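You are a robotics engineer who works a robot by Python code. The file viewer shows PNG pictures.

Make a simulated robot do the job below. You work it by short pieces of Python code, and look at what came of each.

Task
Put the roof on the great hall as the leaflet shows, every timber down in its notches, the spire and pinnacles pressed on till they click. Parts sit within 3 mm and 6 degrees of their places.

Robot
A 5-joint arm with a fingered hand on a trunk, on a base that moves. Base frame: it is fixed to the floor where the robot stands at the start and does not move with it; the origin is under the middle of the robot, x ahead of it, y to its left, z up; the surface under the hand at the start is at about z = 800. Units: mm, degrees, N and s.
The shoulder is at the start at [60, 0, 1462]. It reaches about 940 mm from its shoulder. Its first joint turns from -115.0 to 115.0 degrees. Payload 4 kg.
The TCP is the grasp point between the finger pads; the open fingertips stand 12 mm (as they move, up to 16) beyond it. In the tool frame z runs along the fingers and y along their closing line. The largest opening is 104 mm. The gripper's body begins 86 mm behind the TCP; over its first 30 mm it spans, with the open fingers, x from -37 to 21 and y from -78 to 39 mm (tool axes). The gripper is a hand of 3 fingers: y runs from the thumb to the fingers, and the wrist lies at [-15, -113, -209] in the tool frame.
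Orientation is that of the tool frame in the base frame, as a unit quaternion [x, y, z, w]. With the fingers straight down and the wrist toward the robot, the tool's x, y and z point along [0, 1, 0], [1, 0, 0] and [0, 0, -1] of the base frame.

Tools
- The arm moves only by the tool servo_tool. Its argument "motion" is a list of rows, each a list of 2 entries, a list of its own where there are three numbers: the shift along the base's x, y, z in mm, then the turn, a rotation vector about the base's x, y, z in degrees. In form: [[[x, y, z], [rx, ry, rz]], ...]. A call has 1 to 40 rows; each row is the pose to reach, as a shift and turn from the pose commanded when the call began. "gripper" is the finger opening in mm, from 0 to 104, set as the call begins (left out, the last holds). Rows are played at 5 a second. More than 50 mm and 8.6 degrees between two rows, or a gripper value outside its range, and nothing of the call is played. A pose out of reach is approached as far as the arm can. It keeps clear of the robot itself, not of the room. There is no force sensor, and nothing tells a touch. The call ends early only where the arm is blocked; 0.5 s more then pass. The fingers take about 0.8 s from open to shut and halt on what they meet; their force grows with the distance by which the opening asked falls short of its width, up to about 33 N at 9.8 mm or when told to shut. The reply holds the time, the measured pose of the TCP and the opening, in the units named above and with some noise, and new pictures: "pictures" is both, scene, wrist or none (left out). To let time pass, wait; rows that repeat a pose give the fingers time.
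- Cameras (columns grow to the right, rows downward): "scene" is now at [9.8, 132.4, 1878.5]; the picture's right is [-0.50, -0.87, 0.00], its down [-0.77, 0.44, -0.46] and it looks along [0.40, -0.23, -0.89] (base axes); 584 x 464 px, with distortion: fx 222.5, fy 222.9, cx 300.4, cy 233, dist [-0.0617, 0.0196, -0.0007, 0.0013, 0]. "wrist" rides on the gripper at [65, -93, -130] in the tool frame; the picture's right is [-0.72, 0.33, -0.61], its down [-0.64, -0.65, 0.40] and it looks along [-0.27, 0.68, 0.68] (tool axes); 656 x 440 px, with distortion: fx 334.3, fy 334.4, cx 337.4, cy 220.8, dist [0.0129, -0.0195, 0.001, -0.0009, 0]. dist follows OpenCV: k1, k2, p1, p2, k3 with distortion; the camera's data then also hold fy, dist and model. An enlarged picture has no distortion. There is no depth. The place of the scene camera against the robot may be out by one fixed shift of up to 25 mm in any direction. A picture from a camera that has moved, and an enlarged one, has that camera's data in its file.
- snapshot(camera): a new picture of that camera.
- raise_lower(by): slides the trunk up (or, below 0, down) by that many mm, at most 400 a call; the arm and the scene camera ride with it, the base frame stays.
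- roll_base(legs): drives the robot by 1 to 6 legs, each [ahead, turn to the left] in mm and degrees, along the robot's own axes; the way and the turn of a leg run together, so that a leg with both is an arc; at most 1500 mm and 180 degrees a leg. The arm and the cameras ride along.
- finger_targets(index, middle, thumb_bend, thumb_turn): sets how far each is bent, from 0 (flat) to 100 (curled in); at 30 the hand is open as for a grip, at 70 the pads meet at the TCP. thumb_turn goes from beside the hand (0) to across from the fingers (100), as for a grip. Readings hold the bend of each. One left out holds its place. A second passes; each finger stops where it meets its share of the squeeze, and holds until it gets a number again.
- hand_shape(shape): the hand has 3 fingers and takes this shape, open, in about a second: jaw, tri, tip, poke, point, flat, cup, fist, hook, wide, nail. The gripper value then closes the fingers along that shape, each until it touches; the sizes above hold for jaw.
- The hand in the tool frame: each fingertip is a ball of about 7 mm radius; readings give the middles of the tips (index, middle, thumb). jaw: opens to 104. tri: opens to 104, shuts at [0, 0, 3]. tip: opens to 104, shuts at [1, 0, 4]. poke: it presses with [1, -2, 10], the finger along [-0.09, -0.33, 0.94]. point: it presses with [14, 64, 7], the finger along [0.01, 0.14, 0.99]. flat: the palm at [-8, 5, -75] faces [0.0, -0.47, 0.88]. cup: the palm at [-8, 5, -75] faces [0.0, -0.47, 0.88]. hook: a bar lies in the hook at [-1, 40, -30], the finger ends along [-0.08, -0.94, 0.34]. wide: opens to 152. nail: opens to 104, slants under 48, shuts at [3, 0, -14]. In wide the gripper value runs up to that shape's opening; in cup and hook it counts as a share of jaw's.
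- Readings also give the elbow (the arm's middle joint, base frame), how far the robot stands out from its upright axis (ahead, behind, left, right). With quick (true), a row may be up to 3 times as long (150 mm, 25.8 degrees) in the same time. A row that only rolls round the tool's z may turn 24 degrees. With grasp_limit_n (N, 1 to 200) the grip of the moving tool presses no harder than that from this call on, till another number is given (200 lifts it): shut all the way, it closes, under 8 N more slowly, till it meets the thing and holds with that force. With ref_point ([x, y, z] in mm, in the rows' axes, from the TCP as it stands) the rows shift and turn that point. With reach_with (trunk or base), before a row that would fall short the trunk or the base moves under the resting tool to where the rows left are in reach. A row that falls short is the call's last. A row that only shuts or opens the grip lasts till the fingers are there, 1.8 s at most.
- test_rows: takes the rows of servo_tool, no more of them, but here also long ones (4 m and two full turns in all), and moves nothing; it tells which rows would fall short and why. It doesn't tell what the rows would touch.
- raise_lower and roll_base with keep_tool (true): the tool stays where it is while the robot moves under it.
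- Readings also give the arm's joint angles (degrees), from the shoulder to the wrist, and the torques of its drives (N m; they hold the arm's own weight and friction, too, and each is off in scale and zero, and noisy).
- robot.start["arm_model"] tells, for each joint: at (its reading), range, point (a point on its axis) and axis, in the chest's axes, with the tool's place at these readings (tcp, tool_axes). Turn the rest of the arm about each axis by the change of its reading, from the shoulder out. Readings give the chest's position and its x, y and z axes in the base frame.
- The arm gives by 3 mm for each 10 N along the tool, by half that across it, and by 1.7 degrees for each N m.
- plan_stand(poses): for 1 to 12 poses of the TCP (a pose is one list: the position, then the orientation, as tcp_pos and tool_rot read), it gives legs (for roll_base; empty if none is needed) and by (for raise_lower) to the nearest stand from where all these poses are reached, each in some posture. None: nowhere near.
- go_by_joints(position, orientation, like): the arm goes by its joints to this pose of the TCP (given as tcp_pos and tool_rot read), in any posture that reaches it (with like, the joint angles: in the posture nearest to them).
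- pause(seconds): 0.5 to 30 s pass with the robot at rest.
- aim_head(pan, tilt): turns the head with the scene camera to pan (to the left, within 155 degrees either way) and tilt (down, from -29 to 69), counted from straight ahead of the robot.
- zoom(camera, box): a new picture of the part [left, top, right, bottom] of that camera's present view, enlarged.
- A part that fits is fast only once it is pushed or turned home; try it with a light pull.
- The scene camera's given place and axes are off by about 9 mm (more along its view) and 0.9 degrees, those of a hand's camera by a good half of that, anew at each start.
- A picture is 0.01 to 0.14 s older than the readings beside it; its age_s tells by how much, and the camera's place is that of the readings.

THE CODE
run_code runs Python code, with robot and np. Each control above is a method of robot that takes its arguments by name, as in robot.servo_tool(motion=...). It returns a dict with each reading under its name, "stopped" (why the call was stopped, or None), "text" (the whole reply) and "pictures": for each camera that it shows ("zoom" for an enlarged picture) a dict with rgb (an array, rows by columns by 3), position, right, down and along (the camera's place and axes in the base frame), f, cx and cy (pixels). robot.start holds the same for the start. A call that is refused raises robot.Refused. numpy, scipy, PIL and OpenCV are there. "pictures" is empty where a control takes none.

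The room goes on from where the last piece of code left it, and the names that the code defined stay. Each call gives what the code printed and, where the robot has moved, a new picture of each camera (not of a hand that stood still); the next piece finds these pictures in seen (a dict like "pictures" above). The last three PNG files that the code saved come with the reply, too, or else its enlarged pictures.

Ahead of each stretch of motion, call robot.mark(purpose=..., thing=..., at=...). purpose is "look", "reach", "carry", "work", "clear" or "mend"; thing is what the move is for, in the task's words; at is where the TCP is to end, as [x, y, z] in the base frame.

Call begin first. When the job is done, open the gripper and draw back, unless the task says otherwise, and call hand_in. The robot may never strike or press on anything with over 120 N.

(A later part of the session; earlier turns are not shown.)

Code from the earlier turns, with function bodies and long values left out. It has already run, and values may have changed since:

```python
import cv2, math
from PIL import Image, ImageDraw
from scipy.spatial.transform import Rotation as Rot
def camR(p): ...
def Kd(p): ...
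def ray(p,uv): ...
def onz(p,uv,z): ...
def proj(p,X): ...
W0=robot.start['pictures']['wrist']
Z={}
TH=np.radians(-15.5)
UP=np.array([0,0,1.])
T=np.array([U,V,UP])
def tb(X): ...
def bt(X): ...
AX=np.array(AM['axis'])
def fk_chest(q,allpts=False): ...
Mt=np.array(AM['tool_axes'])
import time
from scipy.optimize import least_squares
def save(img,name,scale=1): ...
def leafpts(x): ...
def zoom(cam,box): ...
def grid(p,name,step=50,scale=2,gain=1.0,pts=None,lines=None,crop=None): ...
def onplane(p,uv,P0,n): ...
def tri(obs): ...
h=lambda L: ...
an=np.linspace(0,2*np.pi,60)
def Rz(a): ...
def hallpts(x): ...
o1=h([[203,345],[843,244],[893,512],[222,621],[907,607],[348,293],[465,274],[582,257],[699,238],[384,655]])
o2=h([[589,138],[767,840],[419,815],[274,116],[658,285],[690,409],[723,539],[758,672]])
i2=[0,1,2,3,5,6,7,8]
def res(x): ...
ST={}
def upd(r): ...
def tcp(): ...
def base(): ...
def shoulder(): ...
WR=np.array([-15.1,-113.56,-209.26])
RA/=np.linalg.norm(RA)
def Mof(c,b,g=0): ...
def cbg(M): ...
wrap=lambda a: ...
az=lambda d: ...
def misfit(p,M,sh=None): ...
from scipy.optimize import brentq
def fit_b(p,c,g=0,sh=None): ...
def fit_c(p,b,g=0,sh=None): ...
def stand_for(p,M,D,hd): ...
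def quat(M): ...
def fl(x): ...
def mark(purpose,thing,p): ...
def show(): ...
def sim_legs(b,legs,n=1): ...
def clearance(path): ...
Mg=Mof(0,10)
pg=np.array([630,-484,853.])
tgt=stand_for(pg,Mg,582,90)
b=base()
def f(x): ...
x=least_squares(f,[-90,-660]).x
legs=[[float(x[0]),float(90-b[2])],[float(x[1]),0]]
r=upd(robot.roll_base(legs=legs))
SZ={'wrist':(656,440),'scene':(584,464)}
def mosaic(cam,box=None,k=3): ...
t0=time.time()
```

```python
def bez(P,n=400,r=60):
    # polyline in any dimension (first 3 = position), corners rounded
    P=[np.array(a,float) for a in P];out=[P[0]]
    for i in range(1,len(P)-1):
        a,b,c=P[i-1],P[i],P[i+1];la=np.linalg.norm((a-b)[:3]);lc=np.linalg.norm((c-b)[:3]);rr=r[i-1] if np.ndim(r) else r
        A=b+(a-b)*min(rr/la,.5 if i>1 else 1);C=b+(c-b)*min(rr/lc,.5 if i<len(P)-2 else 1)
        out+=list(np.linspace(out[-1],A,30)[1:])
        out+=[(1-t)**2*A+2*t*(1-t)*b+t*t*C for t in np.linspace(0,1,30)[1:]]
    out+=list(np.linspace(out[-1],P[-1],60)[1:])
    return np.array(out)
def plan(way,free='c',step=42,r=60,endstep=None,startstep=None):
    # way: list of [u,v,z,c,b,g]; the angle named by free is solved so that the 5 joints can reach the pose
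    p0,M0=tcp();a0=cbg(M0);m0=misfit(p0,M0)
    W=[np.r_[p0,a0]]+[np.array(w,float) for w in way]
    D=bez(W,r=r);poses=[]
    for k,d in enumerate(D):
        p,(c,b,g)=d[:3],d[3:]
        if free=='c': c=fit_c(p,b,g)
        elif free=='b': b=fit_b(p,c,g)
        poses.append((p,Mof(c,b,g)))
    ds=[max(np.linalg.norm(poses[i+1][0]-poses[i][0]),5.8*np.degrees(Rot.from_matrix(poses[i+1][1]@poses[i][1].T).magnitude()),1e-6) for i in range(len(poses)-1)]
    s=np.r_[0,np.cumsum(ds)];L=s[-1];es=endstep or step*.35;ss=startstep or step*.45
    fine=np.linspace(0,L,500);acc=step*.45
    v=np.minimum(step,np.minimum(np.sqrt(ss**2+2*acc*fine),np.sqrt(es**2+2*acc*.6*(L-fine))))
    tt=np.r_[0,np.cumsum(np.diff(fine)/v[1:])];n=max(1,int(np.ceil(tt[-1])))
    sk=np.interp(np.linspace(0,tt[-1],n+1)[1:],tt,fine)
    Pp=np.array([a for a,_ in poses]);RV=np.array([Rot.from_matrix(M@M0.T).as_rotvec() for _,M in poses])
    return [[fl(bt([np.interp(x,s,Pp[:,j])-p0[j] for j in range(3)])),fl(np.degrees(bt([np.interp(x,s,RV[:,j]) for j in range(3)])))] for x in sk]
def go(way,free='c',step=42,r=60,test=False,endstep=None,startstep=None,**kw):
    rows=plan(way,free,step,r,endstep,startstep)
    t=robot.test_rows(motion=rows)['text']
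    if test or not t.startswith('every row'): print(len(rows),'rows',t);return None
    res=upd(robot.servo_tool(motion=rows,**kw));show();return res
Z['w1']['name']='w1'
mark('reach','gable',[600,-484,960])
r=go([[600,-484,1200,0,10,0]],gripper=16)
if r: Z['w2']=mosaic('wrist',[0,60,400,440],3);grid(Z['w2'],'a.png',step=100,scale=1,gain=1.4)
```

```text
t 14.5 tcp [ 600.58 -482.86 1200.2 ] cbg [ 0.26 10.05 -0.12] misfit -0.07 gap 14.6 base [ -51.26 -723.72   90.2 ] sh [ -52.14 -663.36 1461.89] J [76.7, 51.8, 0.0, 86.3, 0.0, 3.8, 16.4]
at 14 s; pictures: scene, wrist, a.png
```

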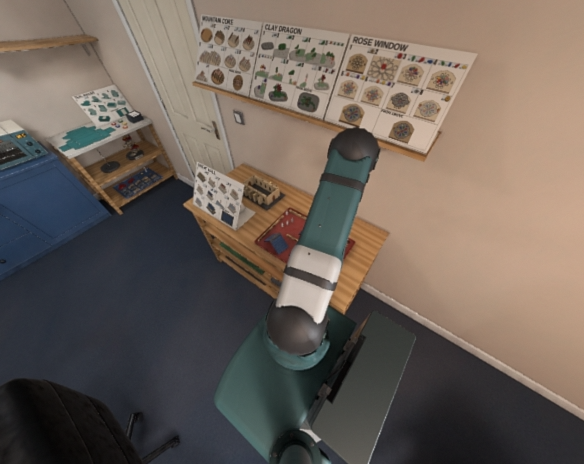

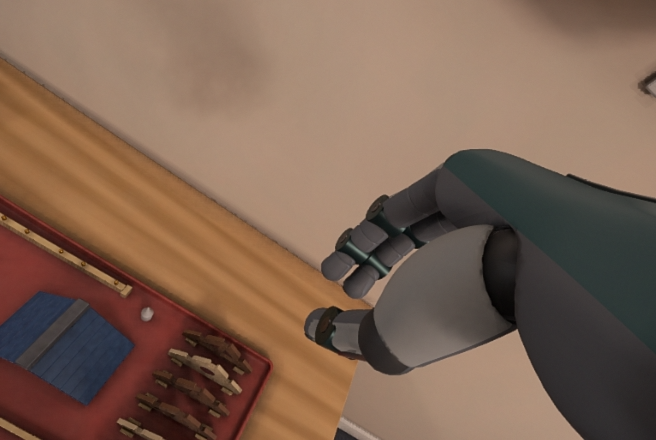

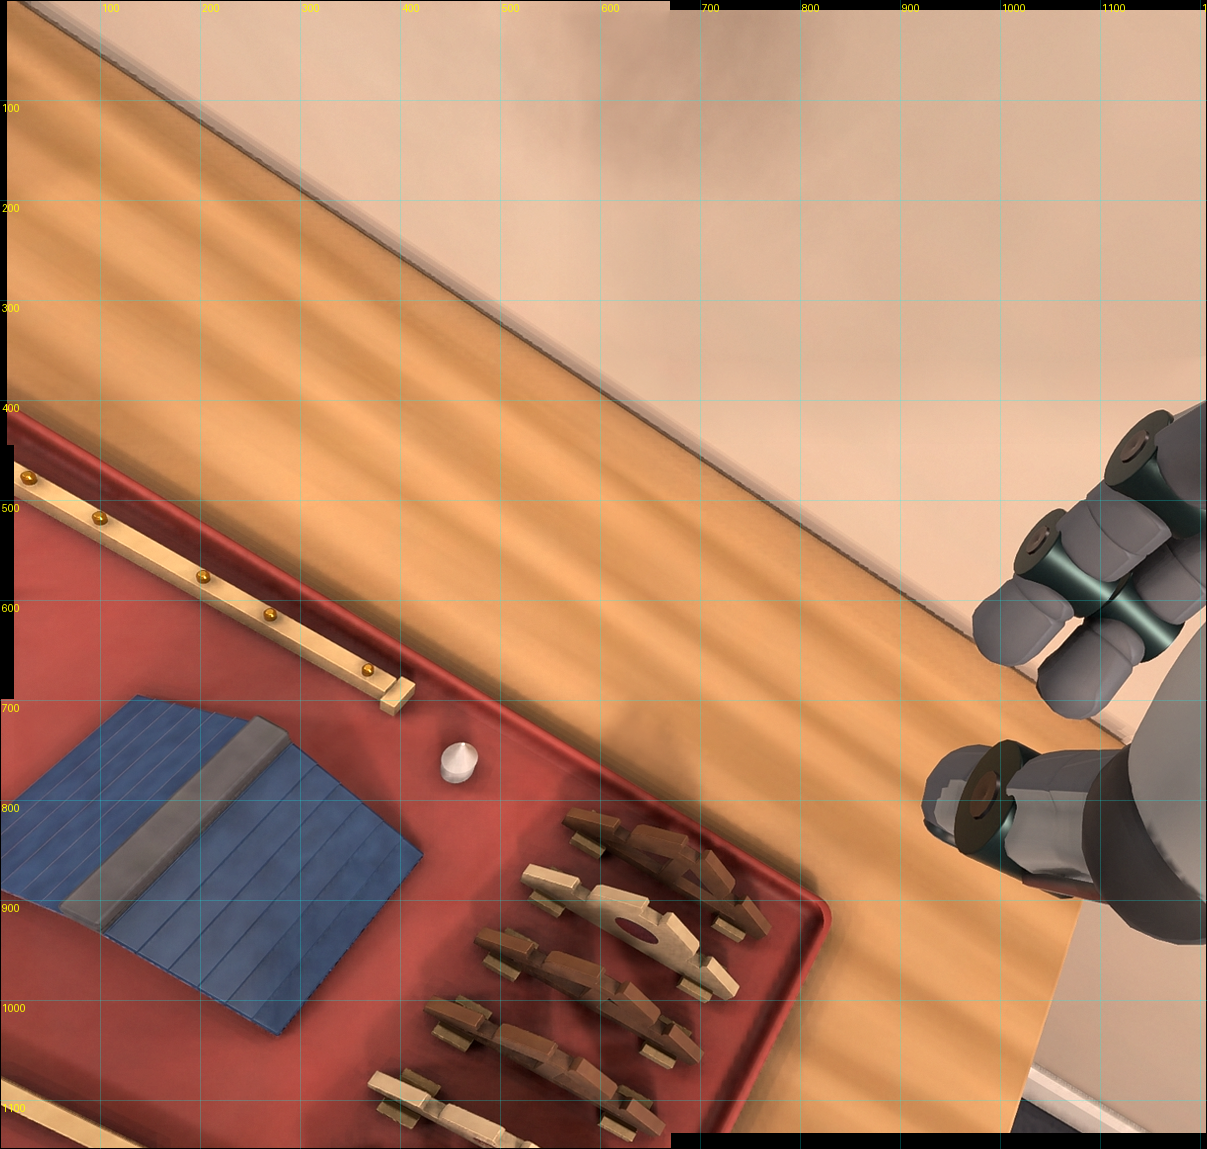

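```python
print(ST['fingertips'],ST['bend'])
def t2w(p,X):
    P,M=p['tool'];return bt(np.array(X,float).reshape(-1,3)@M.T+P)
def intool(p):
    P,M=p['tool'];q=dict(p);A=M.T@T
    q['position']=M.T@(tb(p['position'])-P)
    for k in('right','down','along'): q[k]=A@p[k]
    return q
def ball(p,c,r=7):
    d=np.array(c)-p['position'];d/=np.linalg.norm(d);a=np.cross(d,[.3,.5,.8]);a/=np.linalg.norm(a);b=np.cross(d,a)
    return np.array(c)+r*(np.outer(np.cos(an),a)+np.outer(np.sin(an),b))
Z['f16']=mosaic('wrist',[295,185,445,375],5);q=intool(Z['f16']);print(q['position'],camR(q))
grid(q,'a.png',scale=1.3,gain=1.5,lines=[ball(q,c) for c in ST['fingertips']])
Z['w2r']=mosaic('wrist',[110,320,260,440],6);grid(Z['w2r'],'b.png',scale=1.5,gain=1.7)
```

```text
[[6.1, 15.0, 4.0], [-10.8, 15.1, 3.1], [-0.4, -16.0, 2.7]] [64.0, 64.0, 65.0, 100.0]
[  63.55  -92.41 -130.02] [[-0.72  0.32 -0.61]
 [-0.64 -0.65  0.41]
 [-0.27  0.68  0.68]]
at 14 s; pictures: a.png, b.png
```

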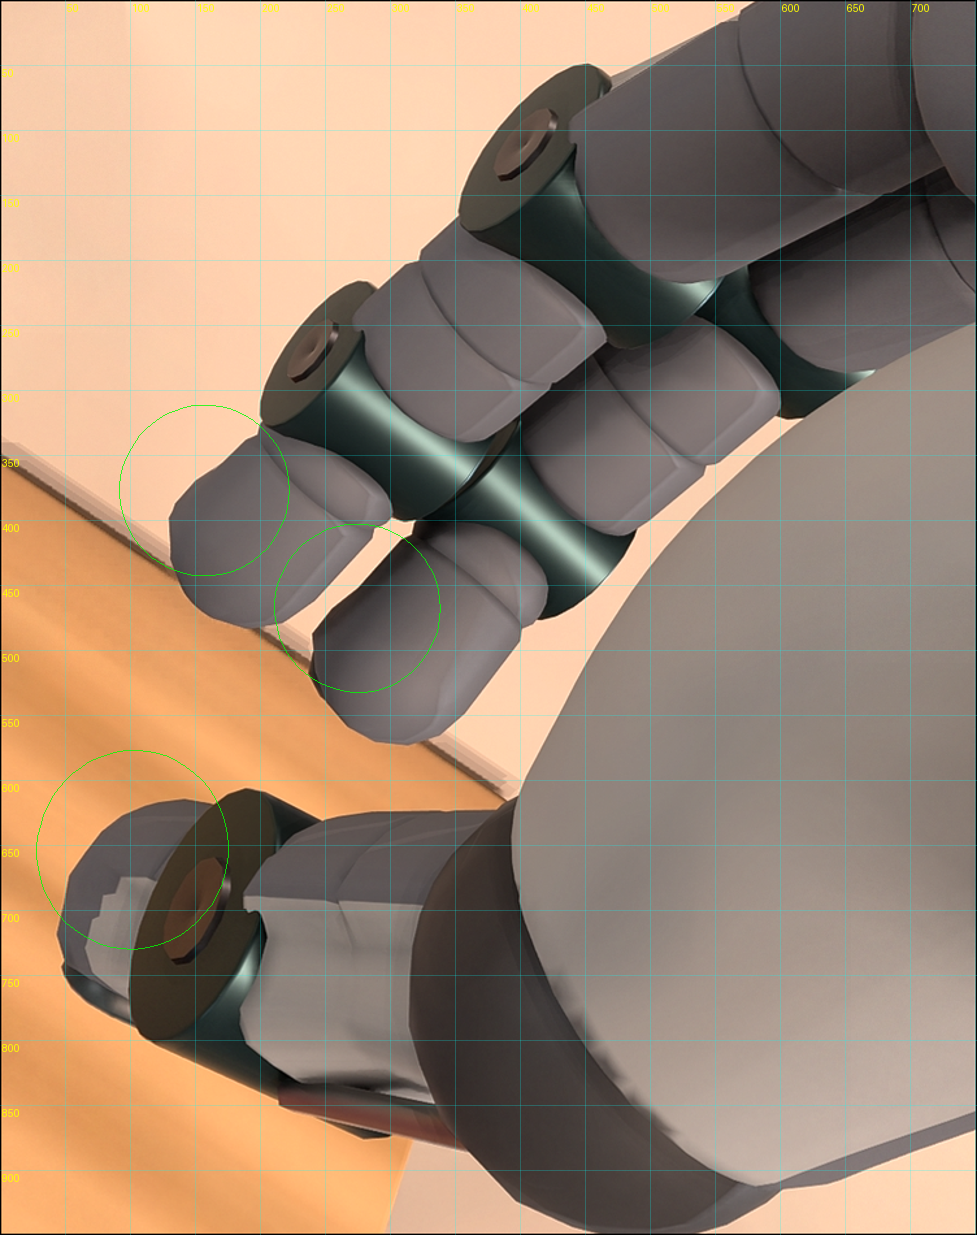

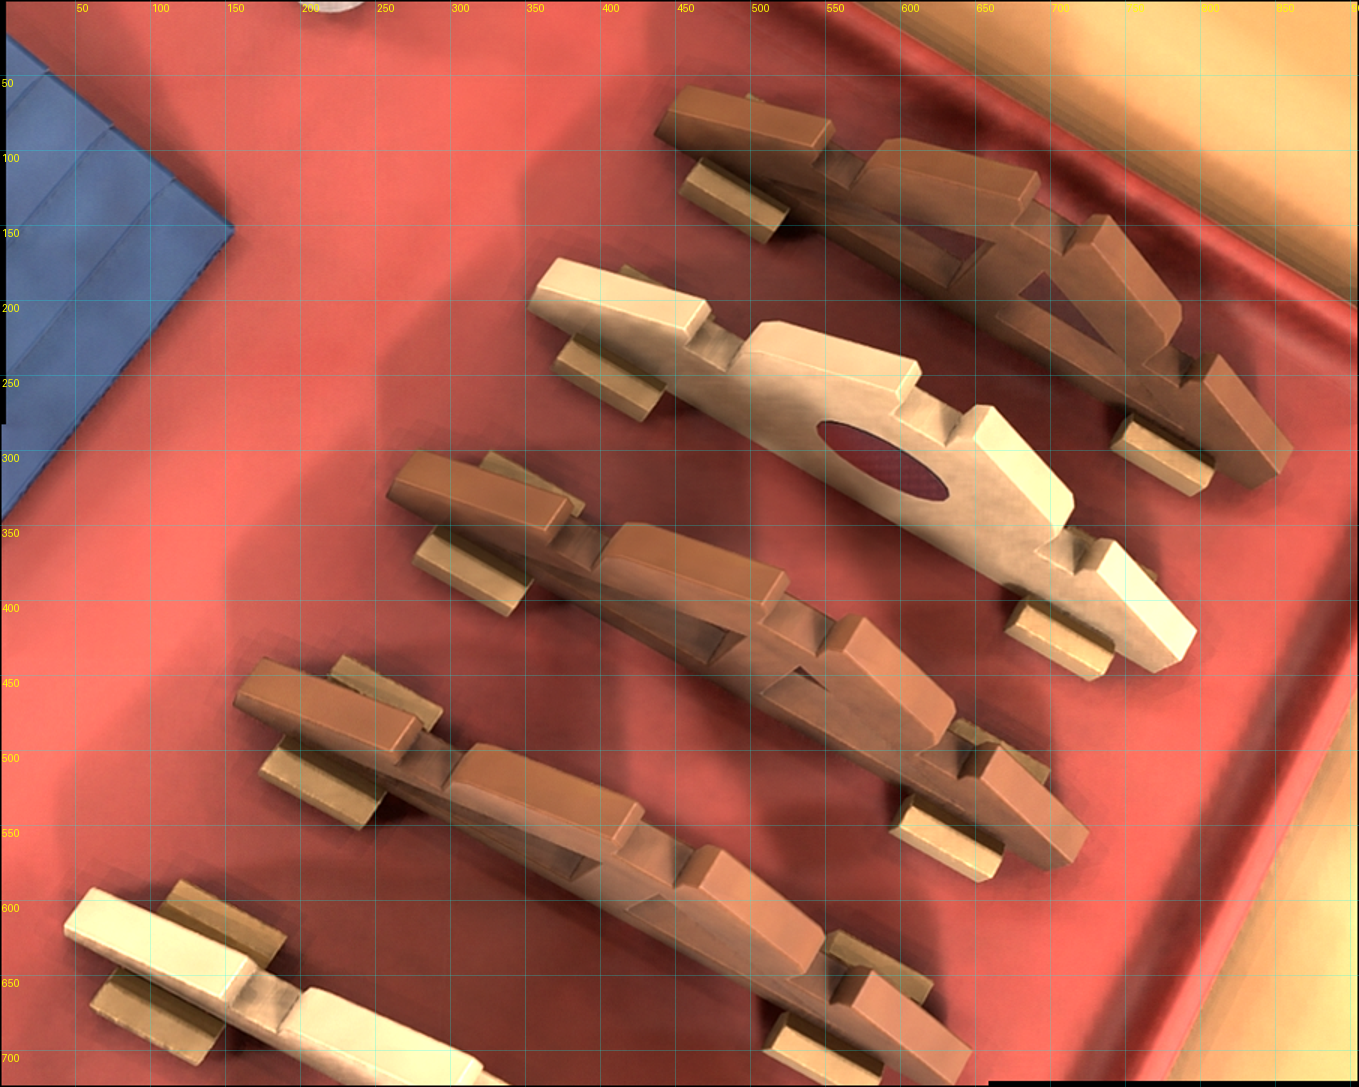

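```python
Z['w2']['rgb'].shape
r=upd(robot.raise_lower(by=-240));show()
Z['w3']=mosaic('wrist',[0,30,400,440],3);grid(Z['w3'],'a.png',step=100,scale=1,gain=1.4)
```

```text
t 18.0 tcp [ 600.59 -484.    960.6 ] cbg [ 0.16 10.08  0.03] misfit -0.05 gap 14.6 base [ -51.26 -723.72   90.2 ] sh [ -52.06 -662.92 1223.6 ] J [76.7, 51.7, 0.0, 86.5, 0.0, 3.6, 16.5]
at 18 s; pictures: scene, wrist, a.png
```

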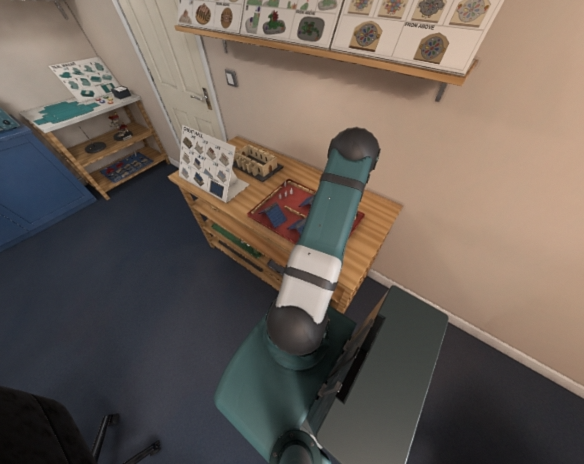

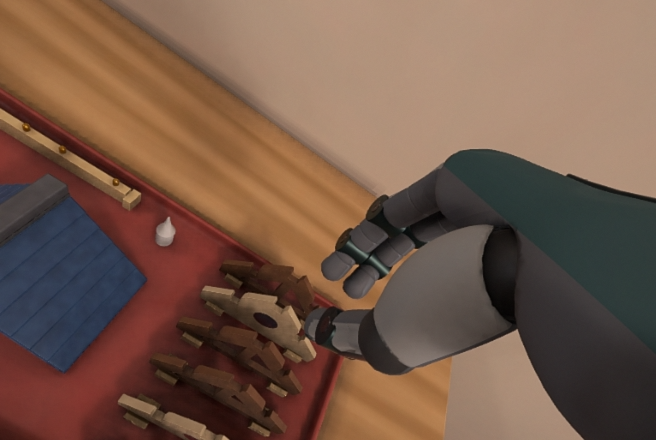

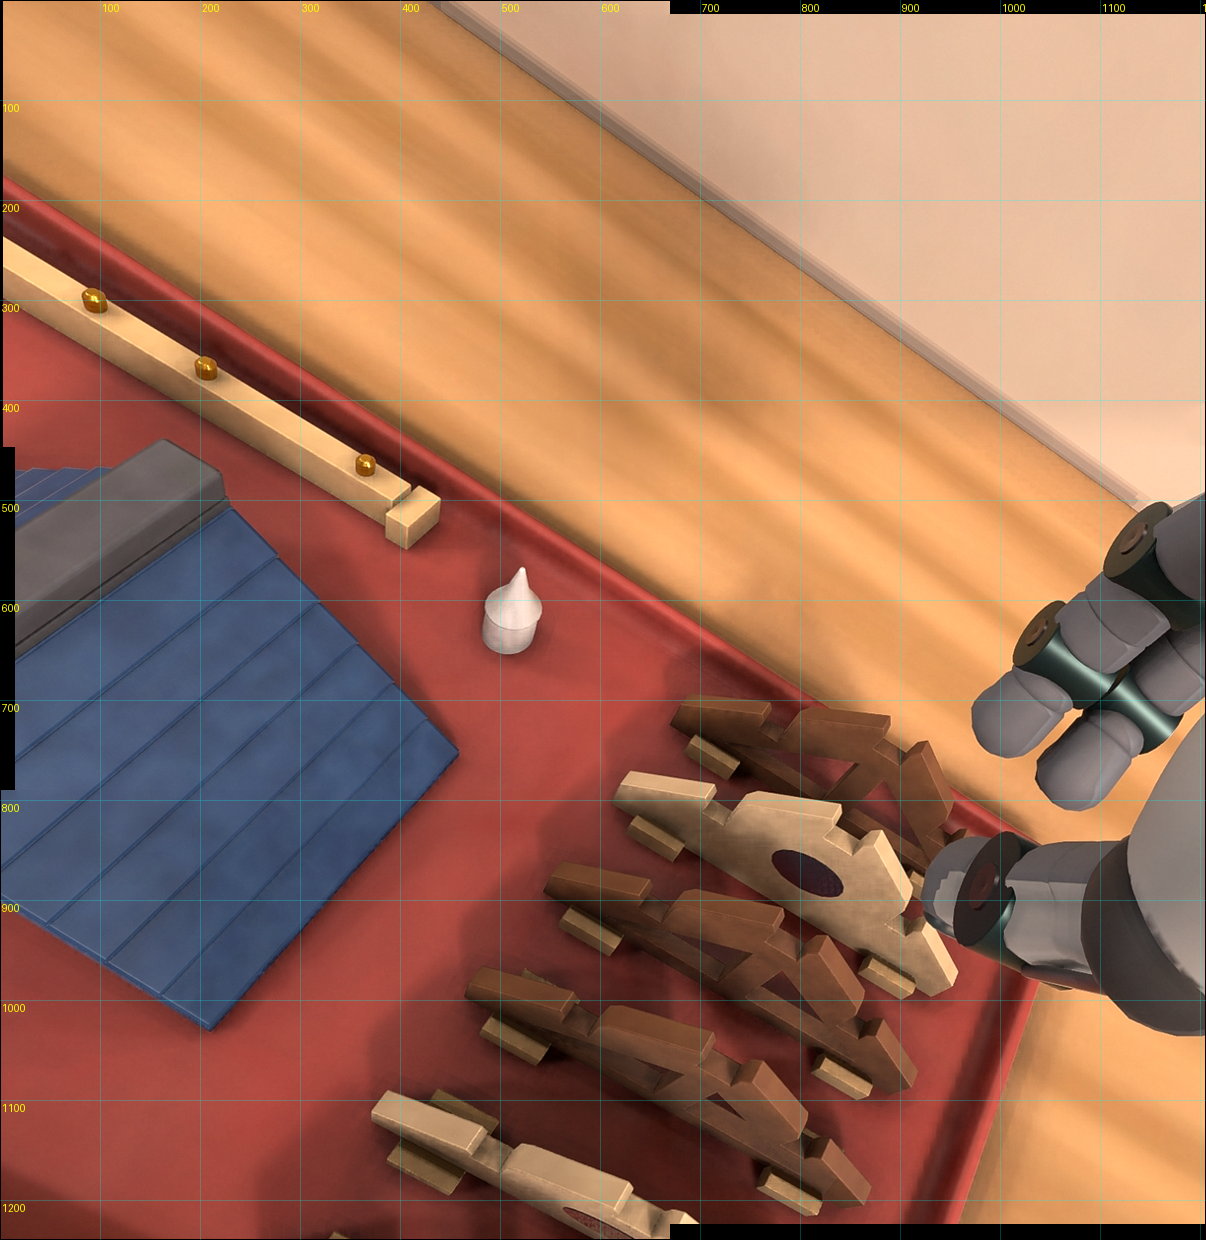

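```python
Z['w3r']=mosaic('wrist',[165,250,325,415],5);grid(Z['w3r'],'a.png',scale=1.5,gain=1.7)
w0=dict(W0);grid(w0,'b.png',crop=(180,190,340,320),scale=8,step=10,gain=1.3)
Z['f16b']=Z['f16']
w0t=dict(W0);w0t['tool']=(tb(robot.start['tcp_pos']),T@Rot.from_quat(robot.start['tool_rot']).as_matrix())
q=intool(w0t);grid(q,'c.png',crop=(240,160,460,440),scale=4,step=20,gain=1.5,lines=[ball(q,c) for c in robot.start['fingertips']])
for k in['w1','w2','w3']:
    q=intool(Z[k]);print(q['position'],camR(q).ravel()*100)
q=intool(w0t);print(q['position'],camR(q).ravel()*100)
```

```text
[  65.56  -92.52 -129.07] [-71.83  32.56 -61.48 -64.17 -65.14  40.48 -26.88  68.53  67.69]
[  63.55  -92.41 -130.02] [-72.02  32.48 -61.3  -63.98 -65.28  40.58 -26.83  68.44  67.79]
[  63.5   -94.24 -131.27] [-72.06  32.48 -61.25 -63.95 -65.26  40.64 -26.78  68.46  67.8 ]
[  64.54  -93.84 -130.11] [-71.91  32.57 -61.38 -64.1  -65.19  40.51 -26.81  68.49  67.75]
at 18 s; pictures: a.png, b.png, c.png
```

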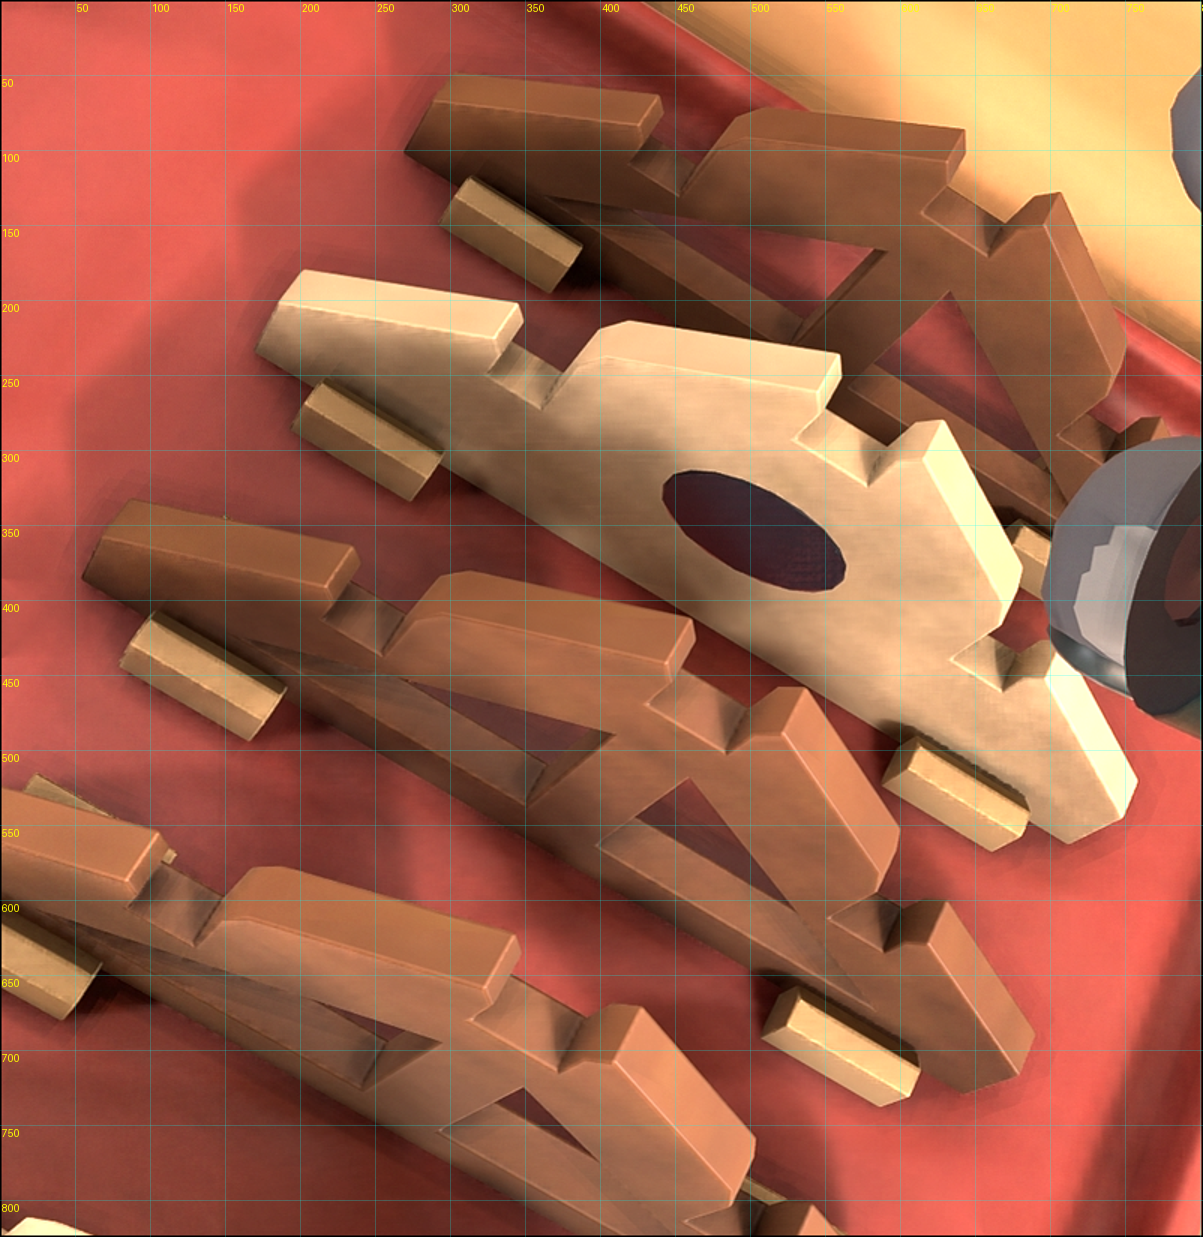

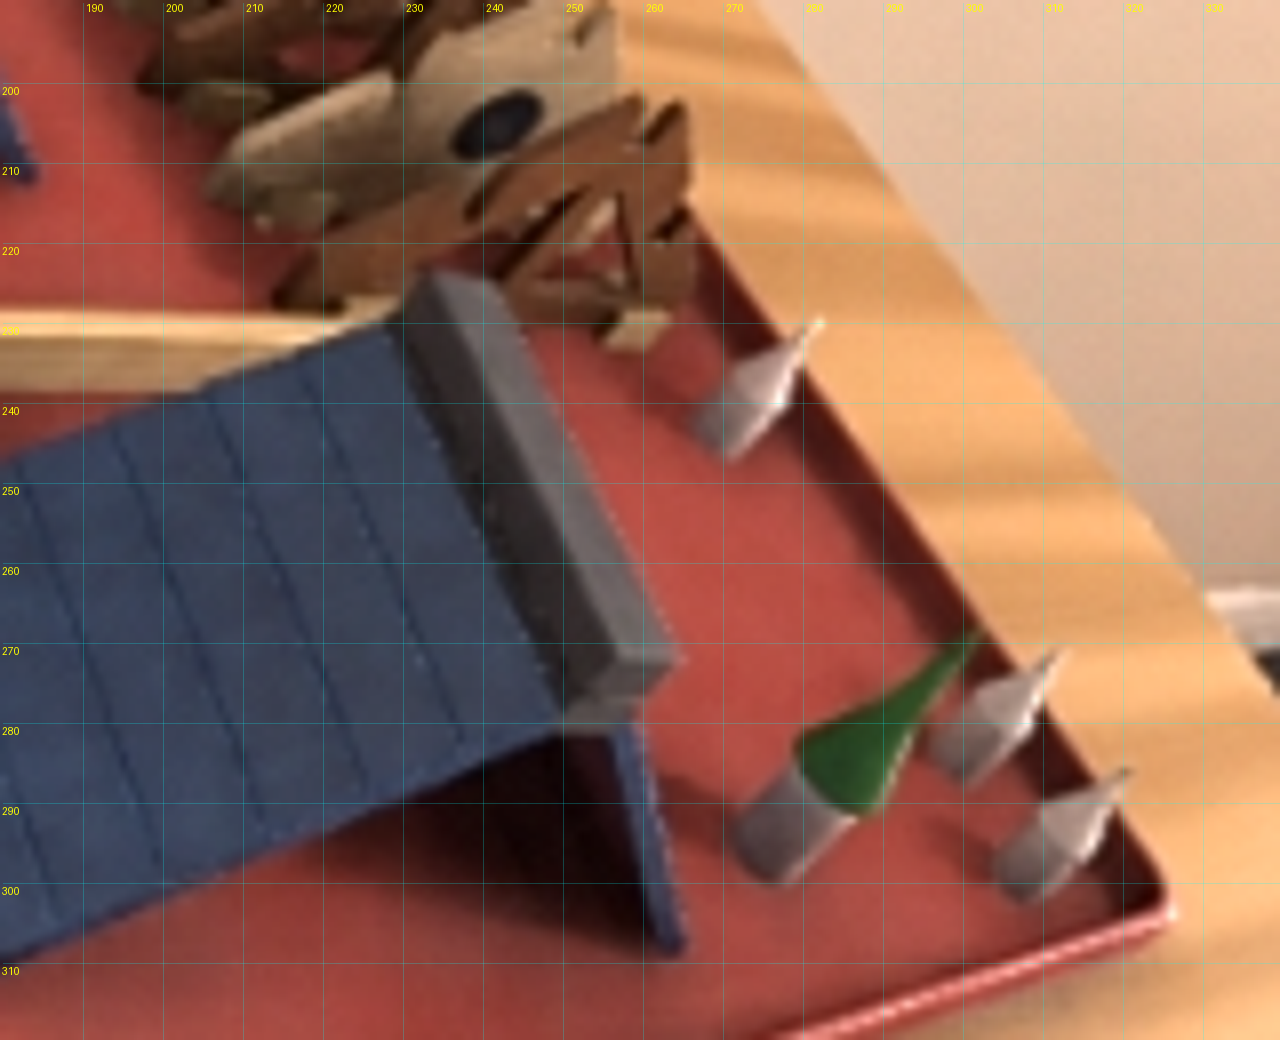

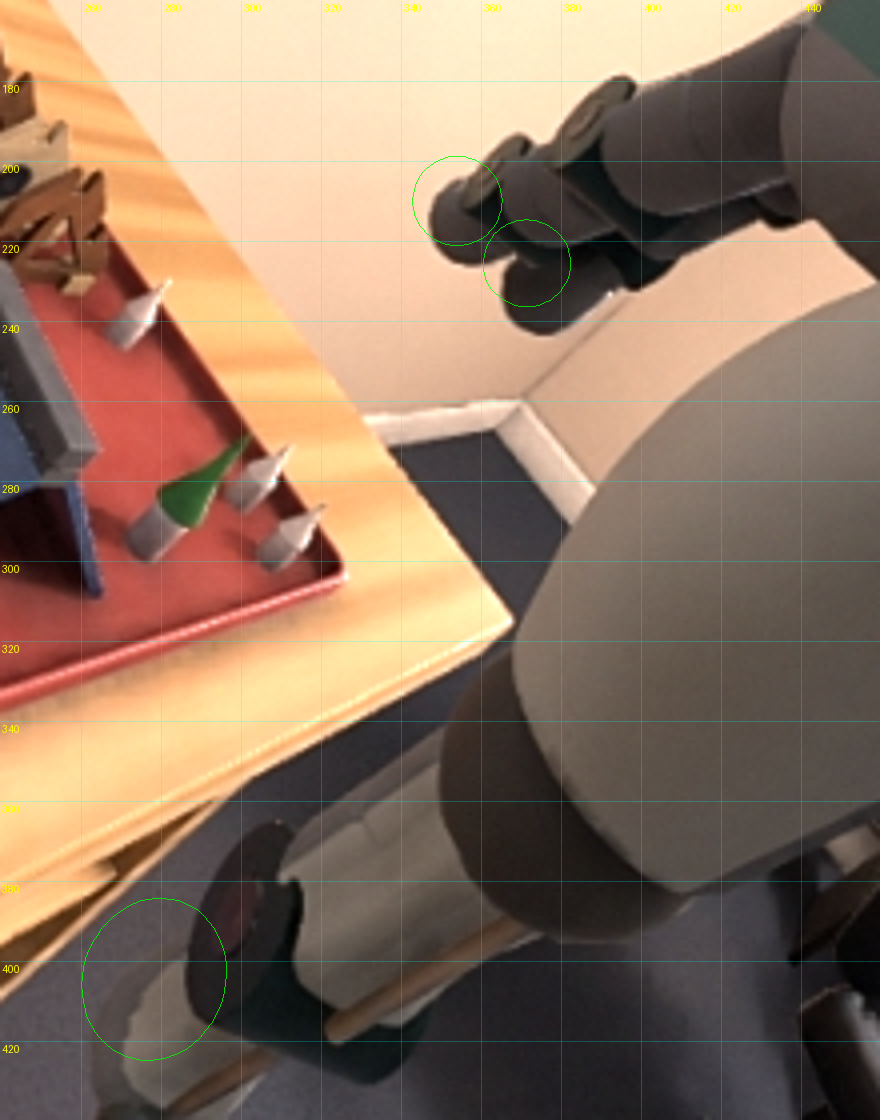

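```python
from scipy.ndimage import map_coordinates, gaussian_filter
def prism(out,t0,t1,axis=0):
    # outline (s,z) extruded along axis 0 (x) or 1 (y); returns vertices, edges, faces
    out=np.array(out,float);n=len(out)
    mk=(lambda t:np.c_[np.full(n,t),out]) if axis==0 else (lambda t:np.c_[out[:,0],np.full(n,t),out[:,1]])
    Vv=np.r_[mk(t0),mk(t1)];E=[];F=[list(range(n)),list(range(n,2*n))]
    for i in range(n):
        j=(i+1)%n;E+=[(i,j),(n+i,n+j),(i,n+i)];F.append([i,j,n+j,n+i])
    return Vv,E,F
def box(x0,x1,y0,y1,z0,z1): return prism([[y0,z0],[y1,z0],[y1,z1],[y0,z1]],x0,x1)
def join(*ms):
    Vv=[];E=[];F=[];o=0
    for v,e,f in ms:
        Vv.append(v);E+=[(a+o,b+o) for a,b in e];F+=[[a+o for a in ff] for ff in f];o+=len(v)
    return np.concatenate(Vv),E,F
def noedge(m): return m[0],[],m[2]
def RR(x): return Rz(x[3])@Rot.from_rotvec(np.radians([x[4],x[5],0])).as_matrix() if len(x)>4 else Rz(x[3])
def put(m,x): return m[0]@RR(x).T+np.array(x[:3]),m[1],m[2]
def visible(m,o,X,eps=.35):
    Vv,_,F=m;d=X-o;L=np.linalg.norm(d,axis=1);d=d/L[:,None];vis=np.ones(len(X),bool)
    for f in F:
        P=Vv[f];n=np.cross(P-P[0],np.roll(P,-1,0)-P[0]).sum(0);nn=np.linalg.norm(n)
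        if nn<1e-6: continue
        n/=nn;den=d@n;den[np.abs(den)<1e-9]=1e-9;t=((P[0]-o)@n)/den;k=np.where(vis&(t>0)&(t<L-eps))[0]
        if not len(k): continue
        ax=[i for i in range(3) if i!=np.argmax(np.abs(n))];H=(o+d[k]*t[k,None])[:,ax];Q=P[:,ax];ins=np.zeros(len(k),bool)
        for a,b in zip(Q,np.roll(Q,-1,0)):
            if a[1]!=b[1]: ins^=((a[1]>H[:,1])!=(b[1]>H[:,1]))&(H[:,0]<(b[0]-a[0])*(H[:,1]-a[1])/(b[1]-a[1])+a[0])
        vis[k[ins]]=False
    return vis
def pj(p,cam,X):
    c=(X-cam[0])@cam[1].T;return np.c_[p['f']*c[:,0]/c[:,2]+p['cx'],p['f']*c[:,1]/c[:,2]+p['cy']]
def back(p,cam,uv,P0,n):
    uv=np.array(uv,float).reshape(-1,2);r=np.c_[(uv[:,0]-p['cx'])/p['f'],(uv[:,1]-p['cy'])/p['f'],np.ones(len(uv))]@cam[1]
    return cam[0]+r*(((np.array(P0)-cam[0])@n)/(r@n))[:,None]
def samples(p,cam,m,sp=9,mask=None):
    Vv,E,_=m;E=np.array(E);q=pj(p,cam,Vv);I=[];Tt=[]
    for k,(a,b) in enumerate(E):
        L=np.linalg.norm(q[a]-q[b])
        if L<7 or L>2e4: continue
        n=max(1,int((L-6)/sp));I+=[k]*n;Tt+=list((3+(np.arange(n)+.5)/n*(L-6))/L)
    e=E[I];Tt=np.array(Tt)[:,None];X=Vv[e[:,0]]*(1-Tt)+Vv[e[:,1]]*Tt;uv=pj(p,cam,X);H,W=p['rgb'].shape[:2]
    ok=(uv[:,0]>10)&(uv[:,0]<W-10)&(uv[:,1]>10)&(uv[:,1]<H-10)&(((X-cam[0])@cam[1][2])>10)
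    e,Tt,X,uv=e[ok],Tt[ok],X[ok],uv[ok];ok=visible(m,cam[0],X)
    if mask is not None: ok&=~mask[uv[:,1].astype(int),uv[:,0].astype(int)]
    e,Tt,uv=e[ok],Tt[ok],uv[ok];d=q[e[:,1]]-q[e[:,0]];d/=np.linalg.norm(d,axis=1)[:,None]
    return e,Tt,uv,d
def match(p,cam,m,R,sp=9,thr=1.5):
    if 'sm' not in p: p['sm']=gaussian_filter(np.sqrt(p['rgb'].astype(np.float32)+4)*16,(.8,.8,0))
    e,Tt,uv,d=samples(p,cam,m,sp,p.get('mask'));n=np.c_[-d[:,1],d[:,0]];o=np.arange(-R-1,R+1.01,.5)
    S=uv[:,None,None,:]+n[:,None,None,:]*o[None,:,None,None]+d[:,None,None,:]*np.linspace(-3,3,5)[None,None,:,None]
    prof=np.stack([map_coordinates(p['sm'][...,c],[S[...,1],S[...,0]],order=1,mode='nearest').mean(2) for c in range(3)],-1)
    g=np.linalg.norm(prof[:,2:]-prof[:,:-2],axis=2);o=o[1:-1]
    pk=(g[:,1:-1]>=g[:,2:])&(g[:,1:-1]>g[:,:-2])&(g[:,1:-1]>thr);sc=np.where(pk,np.minimum(g[:,1:-1],25)**.7*np.exp(-.5*(o[1:-1]/(R*.6))**2),0)
    j=sc.argmax(1)+1;ok=sc.max(1)>0;i=np.arange(len(j));a,b,c=g[i,j-1],g[i,j],g[i,j+1]
    off=o[j]+.25*(a-c)/np.minimum(a-2*b+c,-1e-6);w=np.minimum(b/8,1)
    return e[ok],Tt[ok],(uv+n*off[:,None])[ok],n[ok],w[ok],len(ok)
def edgefit(x0,scene,views,prior=None,Rs=(12,8,5,3,3),sp=9,sig=2.,verbose=True):
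    # scene(x) -> mesh (or list, one for each view); views: [(picture, cam(x))]
    x=np.array(x0,float)
    def ms(x):
        m=scene(x);return m if isinstance(m,list) else [m]*len(views)
    for R in Rs:
        Ms=[match(p,cf(x),m,R,sp) for (p,cf),m in zip(views,ms(x))]
        def er(x):
            return [((pj(p,cf(x),m[0][e[:,0]]*(1-Tt)+m[0][e[:,1]]*Tt)-uv)*n).sum(1) for (p,cf),m,(e,Tt,uv,n,w,_) in zip(views,ms(x),Ms)]
        for it in range(3):
            W=[M_[4]/np.sqrt(1+(r/max(1.,R/(2+it)))**2)/sig for r,M_ in zip(er(x),Ms)]
            f=lambda x:np.concatenate([r*w for r,w in zip(er(x),W)]+([np.array(prior(x),float)] if prior else []))
            r0=f(x);J=np.array([(f(x+np.eye(len(x))[k]*1e-3)-r0)/1e-3 for k in range(len(x))]).T
            A=J.T@J+1e-6*np.eye(len(x));x=x-np.linalg.solve(A,J.T@r0)
    if verbose: print('fit:',[(len(r),M_[5],round(float(np.median(np.abs(r))),2) if len(r) else 0) for r,M_ in zip(er(x),Ms)])
    return x,np.sqrt(np.diag(np.linalg.inv(A)))
def overlay(p,cam,m,name,scale=1.,gain=1.6,crop=None,step=0,pts=None):
    img=np.clip(p['rgb'].astype(float)*gain,0,255).astype(np.uint8);x0,y0,x1,y1=crop or (0,0,img.shape[1],img.shape[0])
    im=Image.fromarray(img[y0:y1,x0:x1]).resize((int((x1-x0)*scale),int((y1-y0)*scale)),Image.BICUBIC);d=ImageDraw.Draw(im,'RGBA')
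    f=lambda a:((a[0]-x0+.5)*scale-.5,(a[1]-y0+.5)*scale-.5)
    if m is not None and len(m[1]):
        for a in samples(p,cam,m,4/scale)[2]: x,y=f(a);d.rectangle([x-.5,y-.5,x+.5,y+.5],fill=(0,255,0,255))
    if pts is not None:
        for a in pj(p,cam,np.array(pts,float).reshape(-1,3)): x,y=f(a);d.ellipse([x-3,y-3,x+3,y+3],outline=(0,255,255,255))
    if step:
        for x in range((x0//step+1)*step,x1,step): d.line([f((x,y0)),f((x,y1))],fill=(0,255,255,50));d.text((f((x,y0))[0]+2,2),str(x),fill=(255,255,0,255))
        for y in range((y0//step+1)*step,y1,step): d.line([f((x0,y)),f((x1,y))],fill=(0,255,255,50));d.text((2,f((x0,y))[1]+2),str(y),fill=(255,255,0,255))
    im.save(name)
# nominal mounting = mean over the views
qs=[intool(Z[k]) for k in('w1','w2','w3')]+[intool(w0t)]
CT0=np.array([64.6,-93.2,-130.1]);CR0=Rot.from_matrix(np.array([camR(q) for q in qs])).mean().as_matrix()
def toolpose(p):
    # mean of the two noisy readings of the tool's pose (TCP reading and camera place)
    P,M=p['tool'];Mc=T@camR(p).T@CR0;Mm=Rot.from_matrix(np.array([M,Mc,Mc])).mean().as_matrix()
    return (P+tb(p['position'])-Mm@CT0)/2,Mm
def wcam(PM,cal,dx=np.zeros(6)):
    P,M=PM;M=Rot.from_rotvec(np.radians(dx[3:])).as_matrix()@M
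    return P+dx[:3]+M@(CT0+cal[:3]),CR0@Rot.from_rotvec(np.radians(cal[3:6])).as_matrix().T@M.T
for k in('wr1','wr2','t2','t3'): Z[k]['tool']=w0t['tool']
PM=[toolpose(Z[k]) for k in('wr1','w1','w2','w3')]
def und(p,uv):
    K,d=Kd(p);n=cv2.undistortPoints(np.array(uv,float).reshape(-1,1,2),K,d).reshape(-1,2);return n
OBS=[]
def ob(vi,key,scale,**pts):
    p=Z[key] if isinstance(key,str) else key
    for nm,uv in pts.items(): OBS.append((vi,nm,und(p,[(np.array(uv)+.5)/scale-.5])[0]))
ob(3,'w3r',1.5,gBL=(255,353),gSL=(279,303),gHL=(818,393),gNL=(793,440),gNR=(868,485),gHR=(923,458),gSR=(1122,817),gBR=(1068,843),gSLb=(304,270),gHLb=(840,353),gHRb=(943,420),gSRb=(1138,780),t3NL=(645,704),t3NR=(727,753),t4NL=(469,1019),t4NR=(559,1072))
ob(2,'w2r',1.5,gBL=(529,308),gSL=(538,287),gHL=(897,393),gNL=(893,413),gNR=(948,444),gHR=(975,437),gSR=(1180,660),gBR=(1155,673),gSLb=(559,258),gHLb=(919,362),gHRb=(993,406),gSRb=(1197,631),t3NL=(758,622),t3NR=(817,657),t4NL=(612,861),t4NR=(672,897))
ob(0,'wr2',2,gBL=(201,499),gSL=(259,421),gHL=(729,240),gNL=(694,301),gNR=(740,312),gHR=(793,258),gSLb=(243,400),gHLb=(713,219),gHRb=(778,239),t3NL=(790,437),t3NR=(836,447),t4NL=(891,579),t4NR=(936,588))
ob(0,'wr1',2,t6NL=(1103,459),t6NR=(1147,464),t6PL=(1140,600),t6PR=(1172,603),t6a=(962,678),t6b=(1101,519))
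ob(1,'w1r',2,gHLb=(1063,170),gHRb=(1118,229),gNL=(1010,235),t3NL=(944,277),t4NL=(871,323),t6NL=(695,433),t6NR=(745,485),t6PL=(732,742),t6PR=(772,782),t6a=(528,703),t6b=(690,538))
ob(0,w0t,8,sp=(180*8+985,190*8+630),p1=(180*8+822,190*8+320),p2=(180*8+1066,190*8+652),p3=(180*8+1130,190*8+770))
ob(1,'w1',1,sp=(988,1114),p1=(1231,1221),p2=(1124,1353),p3=(1056,1386),p4=(1147,850),s4=(956,685),s3=(894,621),s2=(854,578),sB=(484,430))
ob(0,'t2',2,s3=(115,25),s4=(298,71),s5=(531,129),sB=(393,840))
ob(2,'w2',1,p4=(462,745),s2=(29,478),s3=(100,518),s4=(203,577),s5=(270,615),s6=(367,670))
ob(3,'w3',1,p4=(522,569),s4=(94,300),s5=(206,368),s6=(365,465))
TIP=[(np.array([6.1,15,4.]),und(Z['f16'],[np.array([254,542])/1.3])[0]),(np.array([-10.8,15.1,3.1]),und(Z['f16'],[np.array([396,660])/1.3])[0]),(np.array([-.4,-16,2.7]),und(Z['f16'],[np.array([160,903])/1.3])[0]),
     (np.array([5.2,57.7,2.9]),und(w0t,[[358,215]])[0]),(np.array([-10.9,58.9,3.7]),und(w0t,[[376.3,232.3]])[0])]
names=sorted({o[1] for o in OBS})
def tri2(obs):
    A=np.zeros((3,3));b=np.zeros(3)
    for cam,n in obs:
        r=np.r_[n,1]@cam[1];r/=np.linalg.norm(r);M=np.eye(3)-np.outer(r,r);A+=M;b+=M@cam[0]
    return np.linalg.solve(A,b)
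def BA(usetip):
    X0=np.array([tri2([(wcam(PM[v],np.zeros(6)),n) for v,nm,n in OBS if nm==k]) for k in names])
    def f(x):
        cal=x[:6];dx=x[6:6+6*len(PM)].reshape(-1,6);X=x[6+6*len(PM):].reshape(-1,3);cs=[wcam(a,cal,d) for a,d in zip(PM,dx)];r=[]
        for v,nm,n in OBS:
            c=cs[v][1]@(X[names.index(nm)]-cs[v][0]);r+=list((c[:2]/c[2]-n)/.0007)
        if usetip:
            ct=wcam((np.zeros(3),np.eye(3)),cal)
            for P,n in TIP: c=ct[1]@(P-ct[0]);r+=list((c[:2]/c[2]-n)*c[2]/.8)
        return np.r_[r,cal/[4,4,4,.5,.5,.5],(dx/[.55,.55,.55,.06,.06,.06]).ravel()]
    s=least_squares(f,np.r_[np.zeros(6+6*len(PM)),X0.ravel()],loss='soft_l1');sd=np.sqrt(np.diag(np.linalg.inv(s.jac.T@s.jac)))
    print('cal',s.x[:6],sd[:6],'cost',s.cost,'max',np.abs(s.fun).max());print(s.x[6:6+6*len(PM)].reshape(-1,6))
    return s,dict(zip(names,s.x[6+6*len(PM):].reshape(-1,3)))
s0,X0=BA(False);s1,X1=BA(True)
for k in names: print(k,X0[k],X1[k])
```

```text
cal [ -2.47  -7.45 -15.92   0.51  -3.66  -0.64] [ 3.17  2.01 14.83  0.15  0.22  0.28] cost 315.4116558414687 max 51.87469369093662
[[  0.29   0.65  28.53   0.02  -0.16  -0.07]
 [ -0.03  -0.01   0.23   0.02  -0.01   0.02]
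 [ -1.06   0.15  -7.84  -0.15   0.05   0.37]
 [  0.3  -12.09  -0.23  -0.01  -0.01   0.01]]
cal [11.62  4.97  5.24  0.63 -3.7   0.22] [1.69 1.43 1.59 0.14 0.25 0.24] cost 350.99417644802253 max 38.20558158933212
[[ -0.53  17.39  21.01  -0.03  -0.12  -0.04]
 [  0.81   0.18  -1.     0.09   0.16  -0.06]
 [ -0.21  -0.18  -7.53  -0.29   0.02   0.4 ]
 [  0.12 -13.49   0.99  -0.    -0.01   0.05]]
gBL [ 615.46 -459.74  813.49] [ 625.18 -445.44  799.13]
gBR [ 613.88 -570.32  828.89] [ 622.84 -555.48  812.67]
gHL [ 613.13 -505.16  888.81] [ 622.88 -490.37  873.02]
gHLb [ 617.69 -505.07  889.38] [ 627.54 -490.4   873.29]
gHR [ 613.2  -517.34  889.94] [ 622.85 -502.49  874.02]
gHRb [ 617.78 -517.34  889.82] [ 627.43 -502.59  873.79]
gNL [ 613.35 -507.64  877.18] [ 623.06 -492.87  861.42]
gNR [ 613.78 -516.7   877.19] [ 623.34 -501.84  861.49]
gSL [ 614.93 -458.51  830.54] [ 624.73 -444.2   816.  ]
gSLb [ 619.76 -458.42  830.12] [ 629.5  -444.18  815.6 ]
gSR [ 613.52 -569.14  844.6 ] [ 622.55 -554.25  828.35]
gSRb [ 618.11 -569.16  844.75] [ 627.09 -554.32  828.53]
p1 [ 448.49 -560.52  869.83] [ 461.79 -543.61  853.46]
p2 [ 351.13 -563.99  873.99] [ 365.89 -545.78  857.07]
p3 [ 320.12 -556.91  875.04] [ 335.4  -538.25  857.97]
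p4 [ 636.88 -403.9   859.07] [ 647.45 -390.36  843.95]
s2 [ 640.7  -196.57  832.86] [ 653.41 -185.79  819.79]
s3 [ 631.98 -238.96  844.46] [ 642.99 -228.95  832.19]
s4 [ 641.03 -275.88  839.44] [ 651.83 -265.28  826.73]
s5 [ 634.08 -315.04  856.68] [ 644.71 -303.53  843.53]
s6 [ 648.02 -348.75  836.19] [ 659.5  -335.63  820.32]
sB [ 396.14 -206.63  878.25] [ 410.91 -192.58  867.33]
sp [ 342.44 -491.42  895.87] [ 358.02 -472.87  879.9 ]
t3NL [ 583.59 -507.91  877.53] [ 593.48 -492.71  862.03]
t3NR [ 583.68 -516.99  878.  ] [ 593.51 -501.74  862.27]
t4NL [ 553.67 -508.32  878.22] [ 563.82 -492.72  862.68]
t4NR [ 553.55 -517.28  879.04] [ 563.6  -501.65  863.32]
t6NL [ 486.81 -506.99  880.16] [ 499.59 -490.73  864.5 ]
t6NR [ 486.2  -515.9   881.02] [ 499.   -499.61  865.24]
t6PL [ 484.79 -538.28  856.85] [ 497.24 -521.79  840.92]
t6PR [ 484.43 -545.21  857.62] [ 496.9  -528.72  841.59]
t6a [ 487.31 -517.56  836.92] [ 499.51 -501.06  821.42]
t6b [ 486.26 -516.08  870.33] [ 498.71 -499.73  854.6 ]
at 18 s; pictures: none, as the robot has not moved
```

```python
OBS=[(v,{'s3':'s4','s4':'s5','s5':'s6'}.get(nm,nm) if v==0 else nm,n) for v,nm,n in OBS]
s0,X0=BA(False);s1,X1=BA(True)
for k in names: print(k,X0[k],X1[k])
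for i,(v,nm,n) in enumerate(OBS):
    if np.abs(s1.fun[2*i:2*i+2]).max()>2: print(v,nm,s1.fun[2*i:2*i+2])
print(s1.fun[2*len(OBS):2*len(OBS)+10])
```

```text
cal [ 5.06  1.9  -1.89  0.44 -0.41  0.01] [1.36 1.33 3.28 0.09 0.11 0.14] cost 25.401052529774315 max 3.435219870802488
[[ 0.15  0.14  0.98 -0.01 -0.06  0.01]
 [-0.12  0.05 -0.13  0.01  0.02  0.  ]
 [-0.55 -0.73 -0.27 -0.06  0.13  0.17]
 [ 0.48  0.3  -0.11 -0.01 -0.04 -0.07]]
cal [ 5.34  2.69 -0.62  0.48 -0.39  0.01] [0.87 0.89 1.01 0.09 0.11 0.13] cost 28.098801736896426 max 3.3798013634033497
[[ 0.12  0.33  0.76 -0.01 -0.06  0.03]
 [-0.   -0.06 -0.09  0.01  0.01 -0.02]
 [-0.55 -0.78 -0.45 -0.08  0.13  0.18]
 [ 0.32  0.24 -0.01 -0.01 -0.04 -0.06]]
gBL [ 623.63 -421.96  805.63] [ 623.86 -421.41  805.02]
gBR [ 623.32 -534.26  807.05] [ 623.62 -533.56  806.23]
gHL [ 623.62 -471.81  871.02] [ 623.92 -471.2   870.22]
gHLb [ 628.47 -471.83  871.06] [ 628.75 -471.21  870.27]
gHR [ 623.64 -484.23  871.28] [ 623.94 -483.6   870.47]
gHRb [ 628.25 -484.24  871.2 ] [ 628.54 -483.61  870.41]
gNL [ 623.72 -473.61  859.3 ] [ 624.   -472.99  858.54]
gNR [ 623.81 -482.67  859.49] [ 624.11 -482.04  858.71]
gSL [ 623.5  -421.7   821.19] [ 623.74 -421.16  820.55]
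gSLb [ 628.28 -421.67  820.84] [ 628.51 -421.12  820.19]
gSR [ 623.19 -534.11  822.5 ] [ 623.5  -533.41  821.67]
gSRb [ 627.81 -534.2   822.7 ] [ 628.12 -533.49  821.87]
p1 [ 470.81 -528.76  843.81] [ 471.44 -528.04  843.06]
p2 [ 378.4  -534.42  843.03] [ 379.2  -533.69  842.28]
p3 [ 348.26 -527.53  842.77] [ 349.11 -526.8   842.03]
p4 [ 651.1  -366.63  842.53] [ 651.3  -366.18  841.83]
s2 [ 659.18 -149.1   823.41] [ 659.28 -149.01  822.83]
s3 [ 660.2  -180.82  822.83] [ 660.31 -180.67  822.25]
s4 [ 660.72 -229.2   823.4 ] [ 660.81 -229.05  822.88]
s5 [ 661.64 -261.28  823.33] [ 661.74 -261.05  822.81]
s6 [ 662.81 -309.27  823.52] [ 662.92 -308.95  822.96]
sB [ 394.65 -179.52  883.15] [ 395.09 -179.5   882.76]
sp [ 367.16 -458.69  871.42] [ 367.92 -458.03  870.74]
t3NL [ 593.62 -473.51  859.51] [ 593.96 -472.9   858.76]
t3NR [ 593.54 -482.64  859.71] [ 593.89 -482.02  858.94]
t4NL [ 563.42 -473.58  859.75] [ 563.82 -472.97  859.01]
t4NR [ 563.3  -482.64  859.81] [ 563.7  -482.02  859.04]
t6NL [ 503.46 -473.69  859.58] [ 503.96 -473.05  858.87]
t6NR [ 503.51 -482.82  859.74] [ 504.02 -482.16  859.01]
t6PL [ 503.39 -504.71  833.81] [ 503.92 -504.02  833.1 ]
t6PR [ 503.43 -511.86  833.99] [ 503.97 -511.17  833.27]
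t6a [ 503.39 -482.59  815.66] [ 503.9  -481.93  814.99]
t6b [ 503.21 -482.56  849.03] [ 503.72 -481.91  848.32]
2 t4NL [ 0.42 -2.76]
2 t4NR [ 0.84 -3.29]
0 p1 [-0.38  3.38]
[-0.76 -0.36  0.06 -0.55  1.68 -0.14  0.11  1.21 -0.78 -0.22]
at 18 s; pictures: none, as the robot has not moved
```

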